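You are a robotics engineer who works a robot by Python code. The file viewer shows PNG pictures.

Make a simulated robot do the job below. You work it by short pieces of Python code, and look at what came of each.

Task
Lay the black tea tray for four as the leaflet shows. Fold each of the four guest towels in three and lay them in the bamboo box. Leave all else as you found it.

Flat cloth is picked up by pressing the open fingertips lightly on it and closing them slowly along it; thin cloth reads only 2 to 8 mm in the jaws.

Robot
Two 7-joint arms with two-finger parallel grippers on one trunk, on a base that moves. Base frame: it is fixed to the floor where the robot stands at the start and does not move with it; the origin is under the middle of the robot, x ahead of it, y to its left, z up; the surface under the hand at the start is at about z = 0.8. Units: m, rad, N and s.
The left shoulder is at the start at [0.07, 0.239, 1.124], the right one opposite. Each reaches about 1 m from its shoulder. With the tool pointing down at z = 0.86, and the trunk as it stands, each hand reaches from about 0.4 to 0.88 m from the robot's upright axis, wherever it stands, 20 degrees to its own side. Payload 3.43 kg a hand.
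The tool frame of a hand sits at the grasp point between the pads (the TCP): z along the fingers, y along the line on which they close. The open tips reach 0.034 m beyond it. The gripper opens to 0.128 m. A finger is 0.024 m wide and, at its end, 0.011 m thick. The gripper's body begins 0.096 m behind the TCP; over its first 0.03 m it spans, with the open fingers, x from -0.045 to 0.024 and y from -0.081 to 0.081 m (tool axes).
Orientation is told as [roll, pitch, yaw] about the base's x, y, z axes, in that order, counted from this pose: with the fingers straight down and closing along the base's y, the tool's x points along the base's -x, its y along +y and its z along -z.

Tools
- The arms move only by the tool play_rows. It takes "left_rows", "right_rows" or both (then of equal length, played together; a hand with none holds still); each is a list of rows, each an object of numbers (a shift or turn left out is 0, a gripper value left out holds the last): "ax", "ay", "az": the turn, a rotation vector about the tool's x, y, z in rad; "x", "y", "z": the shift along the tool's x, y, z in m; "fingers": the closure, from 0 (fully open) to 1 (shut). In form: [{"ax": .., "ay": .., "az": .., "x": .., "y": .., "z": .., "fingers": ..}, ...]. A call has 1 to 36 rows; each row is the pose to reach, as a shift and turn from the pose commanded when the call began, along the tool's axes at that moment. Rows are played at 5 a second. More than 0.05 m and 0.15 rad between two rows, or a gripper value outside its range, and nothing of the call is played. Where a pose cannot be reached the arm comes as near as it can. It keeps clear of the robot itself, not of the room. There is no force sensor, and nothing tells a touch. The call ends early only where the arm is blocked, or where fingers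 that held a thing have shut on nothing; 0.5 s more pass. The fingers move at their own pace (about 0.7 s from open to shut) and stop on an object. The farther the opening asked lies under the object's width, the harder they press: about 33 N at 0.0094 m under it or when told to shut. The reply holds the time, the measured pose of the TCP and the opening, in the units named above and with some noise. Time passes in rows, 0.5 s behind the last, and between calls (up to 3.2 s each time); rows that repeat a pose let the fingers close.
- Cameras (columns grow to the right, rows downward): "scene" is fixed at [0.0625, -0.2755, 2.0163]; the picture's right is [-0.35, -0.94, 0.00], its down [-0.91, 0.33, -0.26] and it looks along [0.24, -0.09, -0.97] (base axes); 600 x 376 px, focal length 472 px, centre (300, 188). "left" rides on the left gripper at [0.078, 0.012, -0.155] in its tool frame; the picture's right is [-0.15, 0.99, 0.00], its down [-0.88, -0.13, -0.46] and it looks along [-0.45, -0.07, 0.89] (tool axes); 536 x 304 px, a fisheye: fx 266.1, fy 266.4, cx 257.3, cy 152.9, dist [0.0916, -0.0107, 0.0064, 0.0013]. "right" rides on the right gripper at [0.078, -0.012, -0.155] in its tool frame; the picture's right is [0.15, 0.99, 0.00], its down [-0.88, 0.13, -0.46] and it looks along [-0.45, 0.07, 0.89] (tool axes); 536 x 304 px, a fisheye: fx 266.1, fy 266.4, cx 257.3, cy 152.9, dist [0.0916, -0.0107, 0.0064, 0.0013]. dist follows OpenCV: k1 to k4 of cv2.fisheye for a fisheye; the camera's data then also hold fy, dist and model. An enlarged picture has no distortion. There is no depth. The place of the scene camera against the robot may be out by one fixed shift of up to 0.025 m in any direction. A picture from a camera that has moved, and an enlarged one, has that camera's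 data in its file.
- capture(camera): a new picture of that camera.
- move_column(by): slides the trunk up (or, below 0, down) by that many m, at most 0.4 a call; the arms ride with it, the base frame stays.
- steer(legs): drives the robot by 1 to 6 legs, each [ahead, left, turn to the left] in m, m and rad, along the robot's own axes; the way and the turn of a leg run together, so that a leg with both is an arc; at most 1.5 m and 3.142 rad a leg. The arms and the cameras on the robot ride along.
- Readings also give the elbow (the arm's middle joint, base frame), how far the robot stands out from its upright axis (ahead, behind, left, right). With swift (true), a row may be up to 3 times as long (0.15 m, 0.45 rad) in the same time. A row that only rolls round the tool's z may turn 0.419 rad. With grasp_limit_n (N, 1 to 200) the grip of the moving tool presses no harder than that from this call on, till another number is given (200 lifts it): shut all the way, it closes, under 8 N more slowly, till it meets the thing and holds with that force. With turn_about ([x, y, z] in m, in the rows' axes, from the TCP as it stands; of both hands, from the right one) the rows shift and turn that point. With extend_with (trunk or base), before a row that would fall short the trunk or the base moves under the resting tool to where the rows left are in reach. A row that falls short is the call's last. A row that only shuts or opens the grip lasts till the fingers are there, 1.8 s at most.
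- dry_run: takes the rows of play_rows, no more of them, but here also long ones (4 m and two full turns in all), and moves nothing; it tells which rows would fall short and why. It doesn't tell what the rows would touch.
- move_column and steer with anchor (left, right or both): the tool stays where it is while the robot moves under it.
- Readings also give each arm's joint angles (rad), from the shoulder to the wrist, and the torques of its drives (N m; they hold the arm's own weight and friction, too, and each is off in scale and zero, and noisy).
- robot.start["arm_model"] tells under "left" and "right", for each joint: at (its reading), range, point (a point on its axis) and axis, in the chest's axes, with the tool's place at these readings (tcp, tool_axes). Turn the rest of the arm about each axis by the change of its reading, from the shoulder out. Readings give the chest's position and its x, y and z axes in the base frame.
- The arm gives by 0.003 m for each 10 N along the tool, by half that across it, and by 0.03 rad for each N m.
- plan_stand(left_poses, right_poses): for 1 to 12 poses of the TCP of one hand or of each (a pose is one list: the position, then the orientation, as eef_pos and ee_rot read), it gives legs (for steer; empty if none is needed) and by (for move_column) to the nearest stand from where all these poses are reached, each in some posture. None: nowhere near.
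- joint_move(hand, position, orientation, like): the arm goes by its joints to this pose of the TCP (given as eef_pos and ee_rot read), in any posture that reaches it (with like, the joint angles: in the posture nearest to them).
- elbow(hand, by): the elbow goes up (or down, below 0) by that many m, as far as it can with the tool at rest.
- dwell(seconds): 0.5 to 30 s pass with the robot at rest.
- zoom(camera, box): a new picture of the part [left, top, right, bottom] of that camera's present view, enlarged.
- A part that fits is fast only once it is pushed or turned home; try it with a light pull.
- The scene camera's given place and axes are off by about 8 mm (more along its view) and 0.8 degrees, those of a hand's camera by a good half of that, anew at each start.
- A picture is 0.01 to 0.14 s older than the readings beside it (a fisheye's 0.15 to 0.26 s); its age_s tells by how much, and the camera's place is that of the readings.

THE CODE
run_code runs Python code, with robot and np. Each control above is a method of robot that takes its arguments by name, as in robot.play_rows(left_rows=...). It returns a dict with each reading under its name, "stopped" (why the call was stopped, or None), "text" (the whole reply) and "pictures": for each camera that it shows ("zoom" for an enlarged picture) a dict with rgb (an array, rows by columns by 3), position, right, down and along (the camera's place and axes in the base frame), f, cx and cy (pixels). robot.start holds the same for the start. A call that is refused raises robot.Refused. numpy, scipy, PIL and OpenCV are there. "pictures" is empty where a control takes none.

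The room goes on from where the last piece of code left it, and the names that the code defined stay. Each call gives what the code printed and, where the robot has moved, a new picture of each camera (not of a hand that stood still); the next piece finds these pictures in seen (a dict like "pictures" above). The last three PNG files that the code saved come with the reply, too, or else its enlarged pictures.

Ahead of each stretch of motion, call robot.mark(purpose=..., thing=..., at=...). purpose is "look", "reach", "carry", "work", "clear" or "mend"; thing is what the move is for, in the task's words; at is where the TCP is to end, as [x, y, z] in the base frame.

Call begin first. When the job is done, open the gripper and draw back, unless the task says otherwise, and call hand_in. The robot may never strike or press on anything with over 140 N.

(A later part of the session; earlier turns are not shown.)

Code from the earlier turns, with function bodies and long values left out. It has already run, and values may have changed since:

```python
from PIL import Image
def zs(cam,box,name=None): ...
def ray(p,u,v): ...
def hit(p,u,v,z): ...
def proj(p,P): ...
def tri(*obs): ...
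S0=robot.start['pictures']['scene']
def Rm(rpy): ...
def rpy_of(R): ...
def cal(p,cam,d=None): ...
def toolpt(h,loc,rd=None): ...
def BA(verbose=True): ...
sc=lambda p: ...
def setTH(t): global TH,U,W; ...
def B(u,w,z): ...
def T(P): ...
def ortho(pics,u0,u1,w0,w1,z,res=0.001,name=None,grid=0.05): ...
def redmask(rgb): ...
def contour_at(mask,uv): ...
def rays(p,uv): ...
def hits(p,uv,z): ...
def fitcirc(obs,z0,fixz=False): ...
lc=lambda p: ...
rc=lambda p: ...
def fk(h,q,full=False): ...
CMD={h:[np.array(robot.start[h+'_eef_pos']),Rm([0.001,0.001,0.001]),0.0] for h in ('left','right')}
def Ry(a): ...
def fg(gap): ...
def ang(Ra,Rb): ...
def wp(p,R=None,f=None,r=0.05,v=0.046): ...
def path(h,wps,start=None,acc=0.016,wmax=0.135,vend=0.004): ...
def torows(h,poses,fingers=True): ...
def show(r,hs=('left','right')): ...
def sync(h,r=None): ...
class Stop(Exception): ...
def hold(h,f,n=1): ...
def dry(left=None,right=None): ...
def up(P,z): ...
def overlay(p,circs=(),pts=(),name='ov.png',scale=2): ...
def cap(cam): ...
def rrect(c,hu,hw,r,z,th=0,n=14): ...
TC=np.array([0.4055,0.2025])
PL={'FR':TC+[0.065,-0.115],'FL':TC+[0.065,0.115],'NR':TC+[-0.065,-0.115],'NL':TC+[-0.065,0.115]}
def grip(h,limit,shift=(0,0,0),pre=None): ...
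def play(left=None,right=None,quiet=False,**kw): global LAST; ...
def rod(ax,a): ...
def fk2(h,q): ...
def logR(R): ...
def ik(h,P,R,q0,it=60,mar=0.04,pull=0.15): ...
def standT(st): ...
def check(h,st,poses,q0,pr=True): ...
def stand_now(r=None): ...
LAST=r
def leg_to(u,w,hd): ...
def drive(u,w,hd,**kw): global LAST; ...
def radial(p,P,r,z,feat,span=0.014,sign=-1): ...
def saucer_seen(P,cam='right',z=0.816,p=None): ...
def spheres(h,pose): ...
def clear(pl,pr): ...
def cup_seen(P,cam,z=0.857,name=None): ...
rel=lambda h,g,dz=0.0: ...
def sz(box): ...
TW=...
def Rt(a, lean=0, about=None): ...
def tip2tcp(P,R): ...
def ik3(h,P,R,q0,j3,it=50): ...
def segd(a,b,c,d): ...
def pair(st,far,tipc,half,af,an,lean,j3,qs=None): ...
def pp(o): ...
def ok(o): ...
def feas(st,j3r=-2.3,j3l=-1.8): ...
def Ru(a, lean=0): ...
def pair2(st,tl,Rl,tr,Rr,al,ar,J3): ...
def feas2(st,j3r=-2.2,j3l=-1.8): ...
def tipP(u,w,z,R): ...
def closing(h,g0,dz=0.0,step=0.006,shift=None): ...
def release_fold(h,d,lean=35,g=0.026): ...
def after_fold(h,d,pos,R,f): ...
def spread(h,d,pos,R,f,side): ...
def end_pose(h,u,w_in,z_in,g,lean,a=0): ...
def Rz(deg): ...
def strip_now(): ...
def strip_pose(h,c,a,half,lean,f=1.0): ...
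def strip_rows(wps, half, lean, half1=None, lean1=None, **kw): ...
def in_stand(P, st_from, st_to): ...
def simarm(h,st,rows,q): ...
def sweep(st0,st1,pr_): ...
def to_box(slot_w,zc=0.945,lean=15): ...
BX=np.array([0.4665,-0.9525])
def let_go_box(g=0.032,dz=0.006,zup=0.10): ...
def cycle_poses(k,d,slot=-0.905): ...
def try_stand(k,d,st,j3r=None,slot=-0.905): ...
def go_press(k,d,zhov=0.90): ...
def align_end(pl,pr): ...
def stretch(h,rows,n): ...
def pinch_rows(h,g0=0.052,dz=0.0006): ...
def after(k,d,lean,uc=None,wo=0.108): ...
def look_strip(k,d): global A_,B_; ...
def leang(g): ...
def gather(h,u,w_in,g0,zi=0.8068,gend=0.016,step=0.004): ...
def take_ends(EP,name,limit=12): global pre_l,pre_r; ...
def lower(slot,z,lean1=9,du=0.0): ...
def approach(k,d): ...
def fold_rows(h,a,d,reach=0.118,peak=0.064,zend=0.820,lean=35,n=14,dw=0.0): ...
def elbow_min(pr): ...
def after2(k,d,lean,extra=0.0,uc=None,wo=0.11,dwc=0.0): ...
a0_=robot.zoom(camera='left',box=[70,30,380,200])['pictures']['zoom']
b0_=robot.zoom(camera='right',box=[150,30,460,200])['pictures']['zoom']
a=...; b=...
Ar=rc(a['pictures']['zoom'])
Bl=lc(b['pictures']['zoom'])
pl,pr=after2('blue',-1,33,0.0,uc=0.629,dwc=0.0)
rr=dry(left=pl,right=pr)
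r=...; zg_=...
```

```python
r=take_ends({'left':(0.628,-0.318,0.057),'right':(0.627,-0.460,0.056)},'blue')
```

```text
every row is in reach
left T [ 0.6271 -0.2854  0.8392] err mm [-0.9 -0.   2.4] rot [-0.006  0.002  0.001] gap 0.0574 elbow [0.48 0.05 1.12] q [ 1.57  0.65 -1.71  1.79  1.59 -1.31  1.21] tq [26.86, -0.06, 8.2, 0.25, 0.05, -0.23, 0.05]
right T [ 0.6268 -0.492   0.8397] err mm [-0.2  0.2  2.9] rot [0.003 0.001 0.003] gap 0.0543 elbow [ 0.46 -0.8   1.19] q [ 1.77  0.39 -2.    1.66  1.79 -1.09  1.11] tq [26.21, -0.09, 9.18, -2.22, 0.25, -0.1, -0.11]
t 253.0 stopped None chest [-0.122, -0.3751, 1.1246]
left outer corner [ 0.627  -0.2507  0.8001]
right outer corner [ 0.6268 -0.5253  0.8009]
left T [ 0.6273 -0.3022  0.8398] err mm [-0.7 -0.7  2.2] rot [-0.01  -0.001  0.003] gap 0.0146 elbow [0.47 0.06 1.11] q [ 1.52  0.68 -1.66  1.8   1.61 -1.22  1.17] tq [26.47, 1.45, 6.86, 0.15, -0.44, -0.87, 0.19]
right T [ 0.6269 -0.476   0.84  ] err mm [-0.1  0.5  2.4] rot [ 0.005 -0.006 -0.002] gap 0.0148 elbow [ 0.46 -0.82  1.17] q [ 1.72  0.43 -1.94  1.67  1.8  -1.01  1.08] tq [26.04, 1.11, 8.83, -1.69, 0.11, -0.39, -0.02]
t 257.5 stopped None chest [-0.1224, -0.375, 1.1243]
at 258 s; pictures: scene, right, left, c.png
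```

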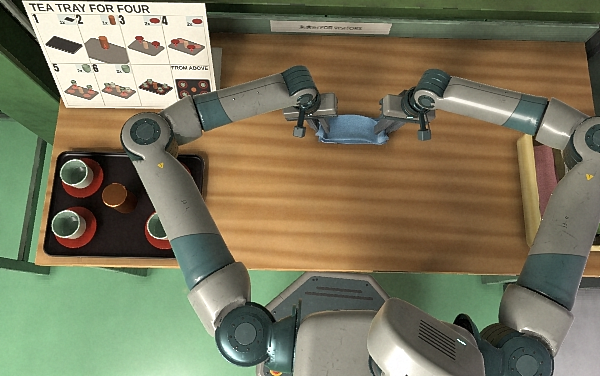

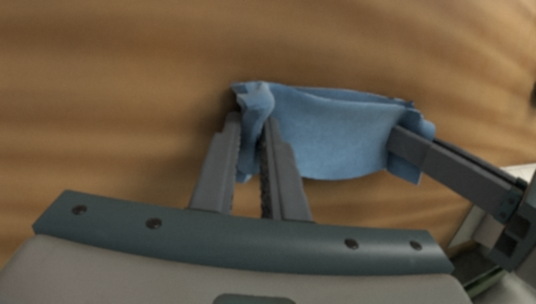

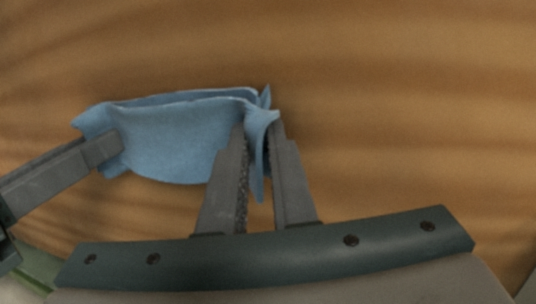

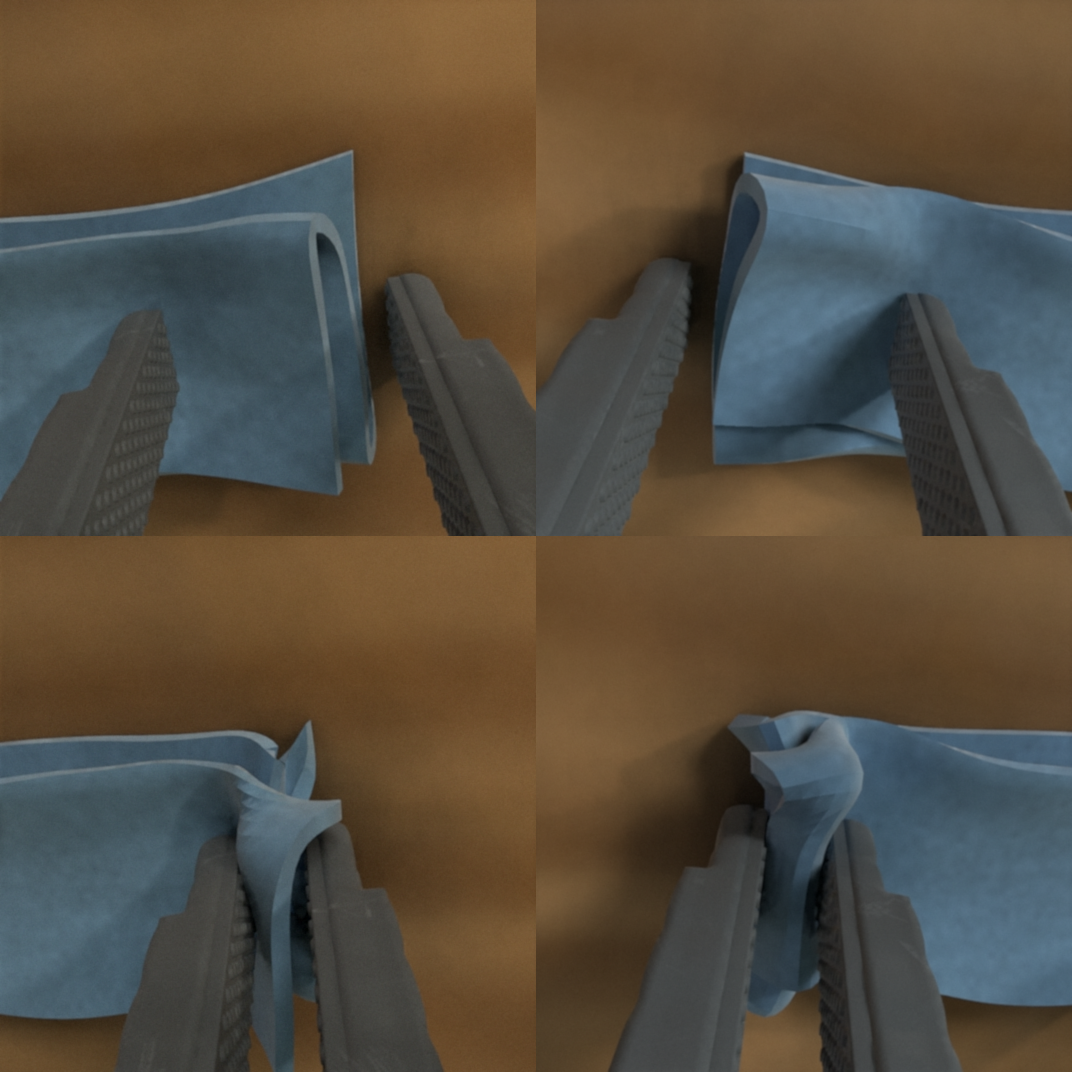

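```python
robot.mark(purpose='carry',thing='folded blue guest towel to the bamboo box',at=B(BX[0]-0.09,-0.903,0.978).tolist())
r=to_box(-0.903)
print([T(x) if i==0 else x for i,x in enumerate(strip_now())])
a=robot.zoom(camera='left',box=[40,30,370,230]);b=robot.zoom(camera='right',box=[150,30,470,230])
```

```text
every row is in reach
left T [ 0.7195 -0.2331  0.9775] err mm [-0.1  0.5 -0.3] rot [-0.     0.004  0.001] gap 0.0126 elbow [0.49 0.02 1.17] q [ 1.68  0.58 -1.53  1.28  1.89 -1.65  0.18] tq [33.14, 0.19, 9.47, 0.61, 0.06, -0.05, 0.16]
right T [ 0.6199 -0.3767  0.9782] err mm [0.4 0.5 0.4] rot [-0.003  0.004  0.001] gap 0.012 elbow [ 0.45 -0.73  1.3 ] q [ 2.02  0.22 -1.95  1.69  1.9  -1.03  1.9 ] tq [27.11, 3.26, 10.24, -4.47, 0.28, -0.1, 0.02]
t 261.4 stopped None chest [-0.1208, -0.375, 1.124]
elbow sweep -0.9652719189474028
leg [ 0.018 -0.017 -0.962]
[  0.023  -0.417 -60.832   1.124] None []
left T [ 0.5377 -0.9211  0.9777] err mm [0. 0. 0.] rot [0. 0. 0.] gap 0.0123 elbow [ 0.63 -0.59  1.17] q [ 1.68  0.58 -1.53  1.28  1.88 -1.65  0.19] tq [33.26, -0.4, 9.31, -0.5, -0.04, -0.16, 0.04]
right T [ 0.3625 -0.9157  0.9774] err mm [0. 0. 0.] rot [0. 0. 0.] gap 0.0112 elbow [-0.02 -0.96  1.3 ] q [ 2.01  0.22 -1.95  1.7   1.89 -1.02  1.91] tq [27.13, 2.8, 9.91, -4.36, 0.33, -0.21, 0.03]
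t 264.8 stopped None chest [-0.1269, -0.4016, 1.124]
[array([ 0.4502, -0.9184,  0.9447]), np.float64(-91.72014213518689), np.float64(0.07891349562785124)]
at 265 s; pictures: scene, right, left, 332_zoom.png, 333_zoom.png
```

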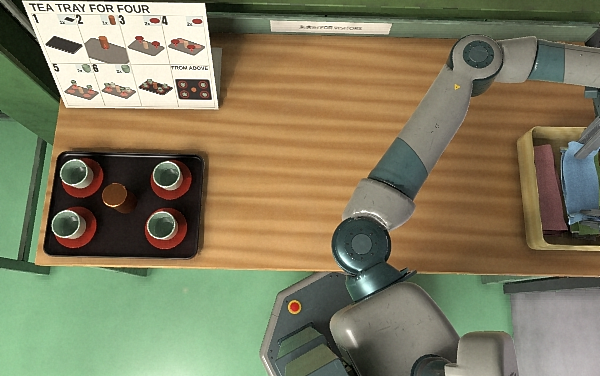

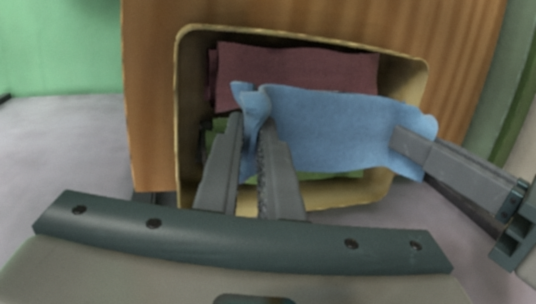

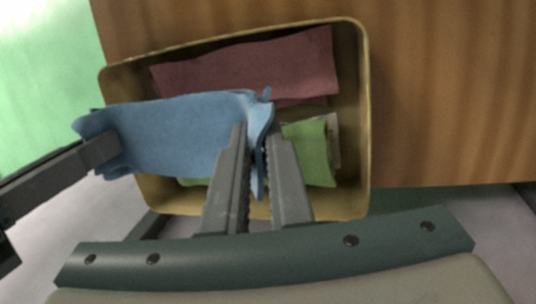

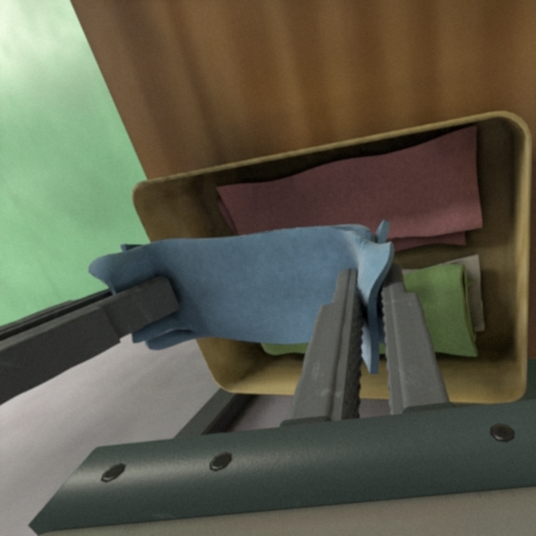

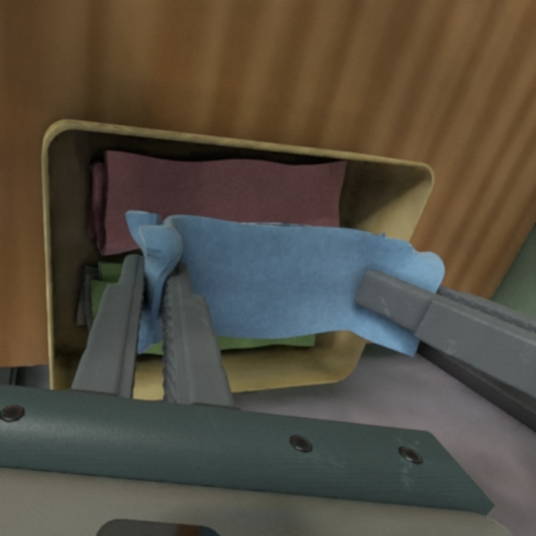

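```python
pl,pr=lower(-0.901,0.837,du=0.002)
robot.mark(purpose='carry',thing='folded blue guest towel into the bamboo box',at=pr[-1][0].tolist())
r=play(left=pl,right=pr)
a=robot.zoom(camera='left',box=[40,30,370,230]);b=robot.zoom(camera='right',box=[150,30,470,230])
```

```text
every row is in reach
left T [ 0.553  -0.9003  0.8709] err mm [-0.7  0.7  0.3] rot [ 0.006  0.003 -0.002] gap 0.0123 elbow [ 0.64 -0.56  1.12] q [ 1.56  0.65 -1.6   1.41  1.72 -1.49  0.25] tq [31.84, 0.71, 9.71, -0.71, -0.49, -0.18, 0.13]
right T [ 0.384  -0.9005  0.871 ] err mm [0.7 0.5 0.4] rot [-0.005 -0.     0.   ] gap 0.0112 elbow [ 0.04 -0.96  1.24] q [ 1.87  0.09 -2.04  1.6   1.82 -0.99  1.92] tq [27.79, 3.18, 9.01, -3.04, 0.31, -0.36, -0.01]
t 266.9 stopped None chest [-0.1263, -0.4014, 1.1261]
at 267 s; pictures: scene, right, left, 337_zoom.png, 338_zoom.png
```

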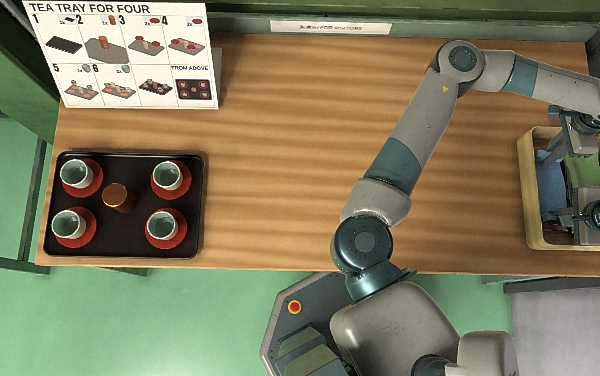

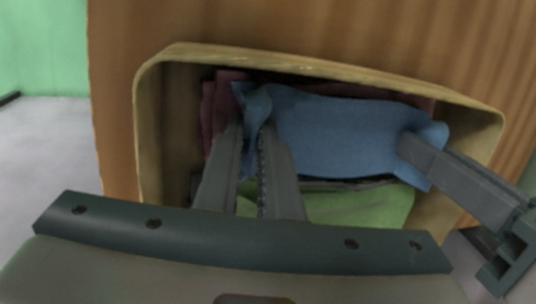

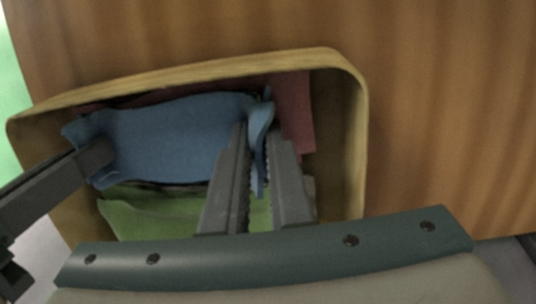

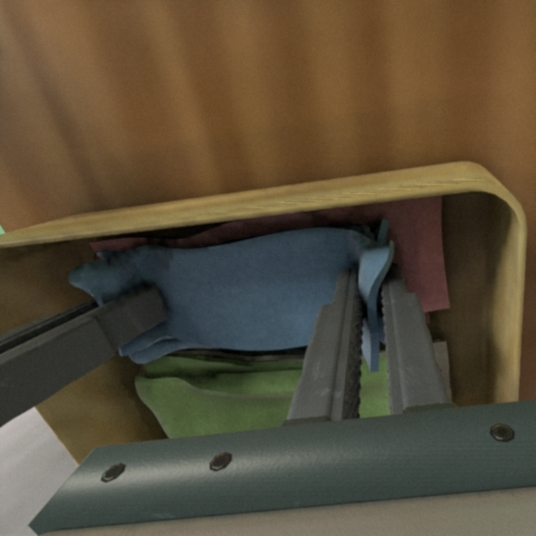

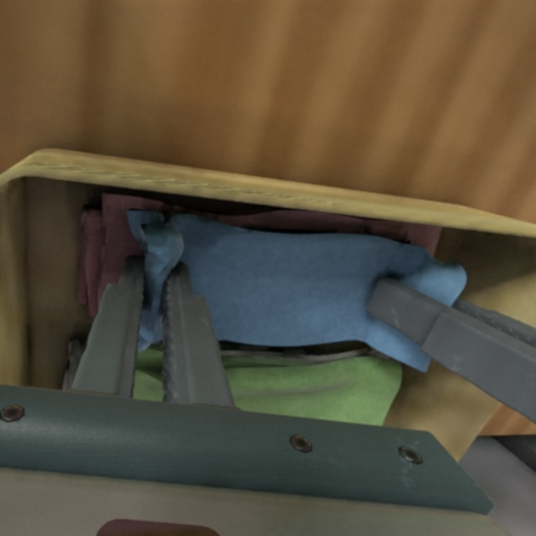

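```python
def let_go_final(g=0.04,dz=0.007,zup=0.17):
    out={}
    for h,s in (('left',1),('right',-1)):
        p,R,_=CMD[h];g0=LAST[h+'_finger_gap'];sh=U*s*(g-g0)/2
        rows=[(p+sh*0.5+[0,0,dz*0.8],R,fg((g+g0)/2)),(p+sh+[0,0,dz],R,fg(g)),(p+sh+[0,0,dz+0.002],R,fg(g))]
        out[h]=rows+path(h,[wp(p+sh+U*s*0.003+[0,0,0.04],r=0.02,v=0.015),wp(p+sh+U*s*0.008+[0,0,0.08],r=0.02,v=0.035),wp(p+sh+U*s*0.02+[0,0,zup],Ry(-90),0.0,v=0.035)],start=rows[-1],vend=0.006)
    return out['left'],out['right']
pl,pr=let_go_final();print(clear(pl,pr),elbow_min(pr));rr=dry(left=pl,right=pr);assert 'every row' in rr['text'] and clear(pl,pr)>0.02
robot.mark(purpose='clear',thing='folded blue guest towel',at=pr[-1][0].tolist())
r=play(left=pl,right=pr)
a=robot.zoom(camera='left',box=[70,0,350,200]);b=robot.zoom(camera='right',box=[170,0,450,200]);zb=sz([500,120,600,255])
```

```text
0.031 [ 0.0269 -0.9639  1.2424]
every row is in reach
left T [ 0.5875 -0.9002  1.0408] err mm [-0.   0.8  0.2] rot [-0.001  0.003  0.   ] gap 0.128 elbow [ 0.63 -0.57  1.21] q [ 1.82  0.61 -1.57  1.34  1.73 -1.75  0.23] tq [31.3, -2.54, 9.58, -1.11, 0.03, -0.09, 0.21]
right T [ 0.349  -0.9003  1.0407] err mm [0.1 0.7 0.1] rot [-0.002  0.001 -0.002] gap 0.1274 elbow [ 0.01 -0.93  1.33] q [ 2.1   0.11 -1.91  1.51  2.12 -1.37  1.76] tq [27.43, 5.24, 9.65, -5.52, 0.21, -0.1, -0.05]
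t 270.1 stopped None chest [-0.1264, -0.4013, 1.1232]
at 270 s; pictures: scene, right, left, 342_zoom.png, 343_zoom.png, 344_zoom.png
```

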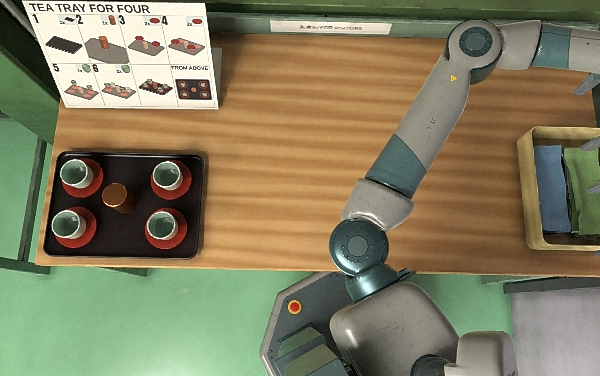

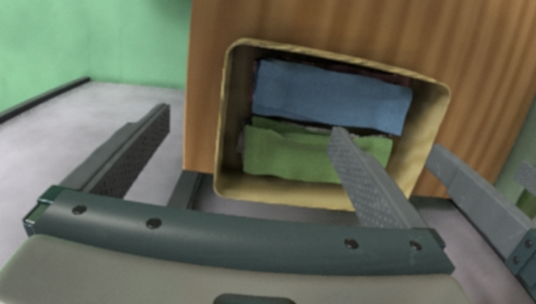

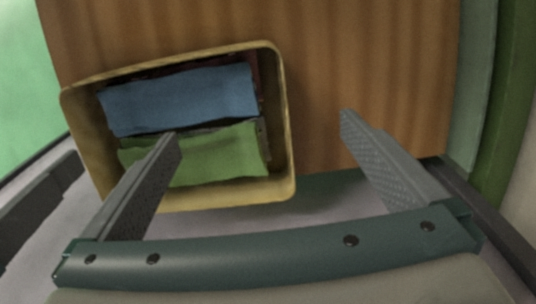

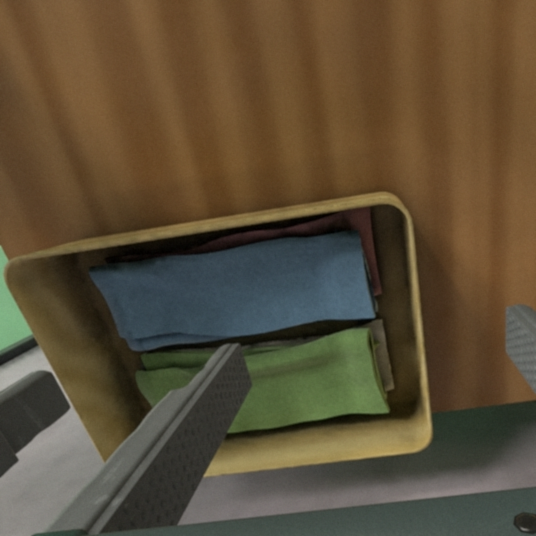

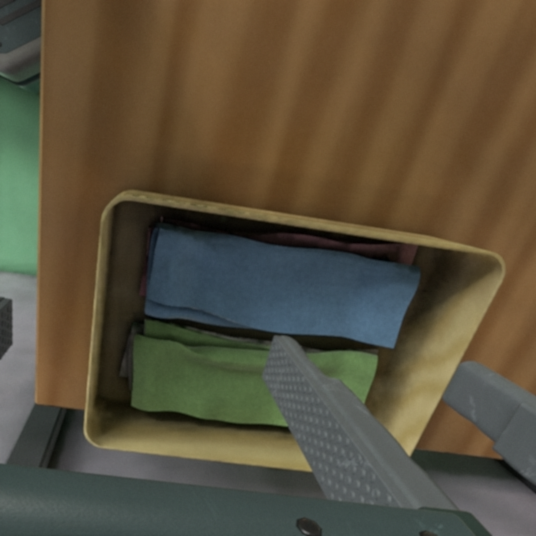

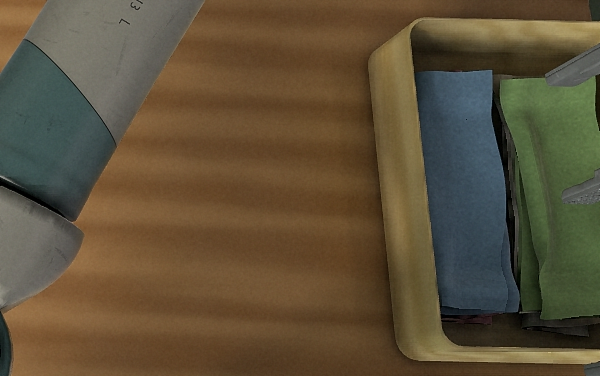

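```python
A_=lc(a['pictures']['zoom']);B_=rc(b['pictures']['zoom'])
for nm,obs in (('blue near-left',[(A_,89,268),(B_,157,224)]),('blue near-right',[(A_,132,349),(B_,145,314)]),('blue far-right',[(A_,376,317),(B_,393,348),(zb,491,70)]),('blue far-left',[(A_,358,232),(B_,420,268)])):
    X,e=tri(*obs);print(nm,T(X),e)
zt=sz([35,140,215,266])
overlay(zt,[(B(*PL[k],0.821),0.052) for k in PL]+[(B(*PL[k],0.8715),0.0335) for k in PL]+[(B(*TC,0.8905),0.0295)],rrect(TC,0.139,0.194,0.024,0.814),'a.png')
print('caddy',T(fitcirc([(zt,[(232,164),(305,162),(272,128),(266,198)])],0.89,True)[0]),TC)
S9=robot.capture(camera='scene')['pictures']['scene']
Image.fromarray(np.vstack([S0['rgb'],S9['rgb']])).save('b.png')
zb2=sz([520,125,600,255]);ortho([zb2],0.30,0.66,-1.08,-0.83,0.84,0.0005,'c.png',0.02);
```

```text
blue near-left [ 0.3522 -0.8654  0.8424] [0.0003, 0.0003]
blue near-right [ 0.3532 -0.944   0.8351] [0.0003, 0.0003]
blue far-right [ 0.5856 -0.9407  0.8427] [0.0015, 0.001, 0.0022]
blue far-left [ 0.5801 -0.8687  0.8409] [0.0005, 0.0005]
caddy [0.4121 0.2032 0.89  ] [0.4055 0.2025]
at 270 s; pictures: a.png, b.png, c.png
```

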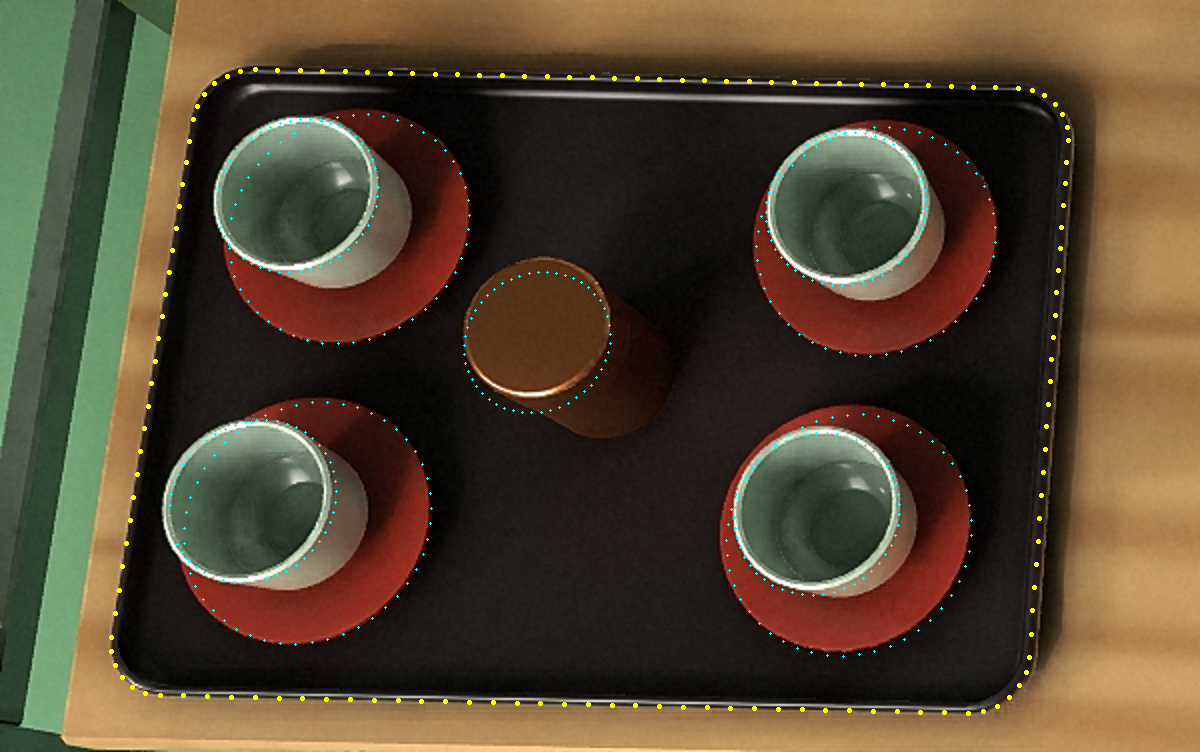

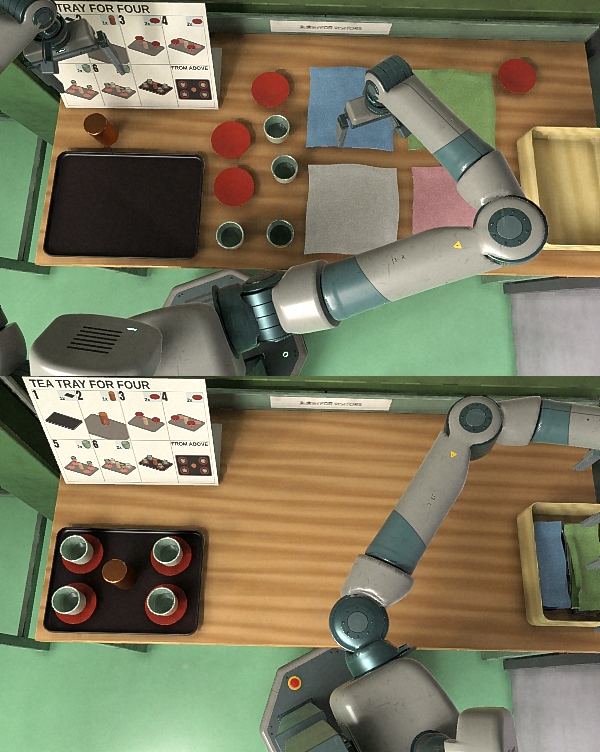

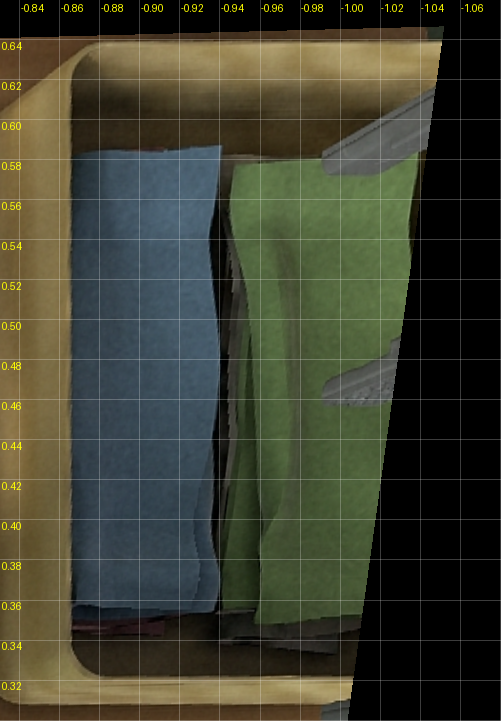

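Request:
hand_in()

```text
Handed in.
```

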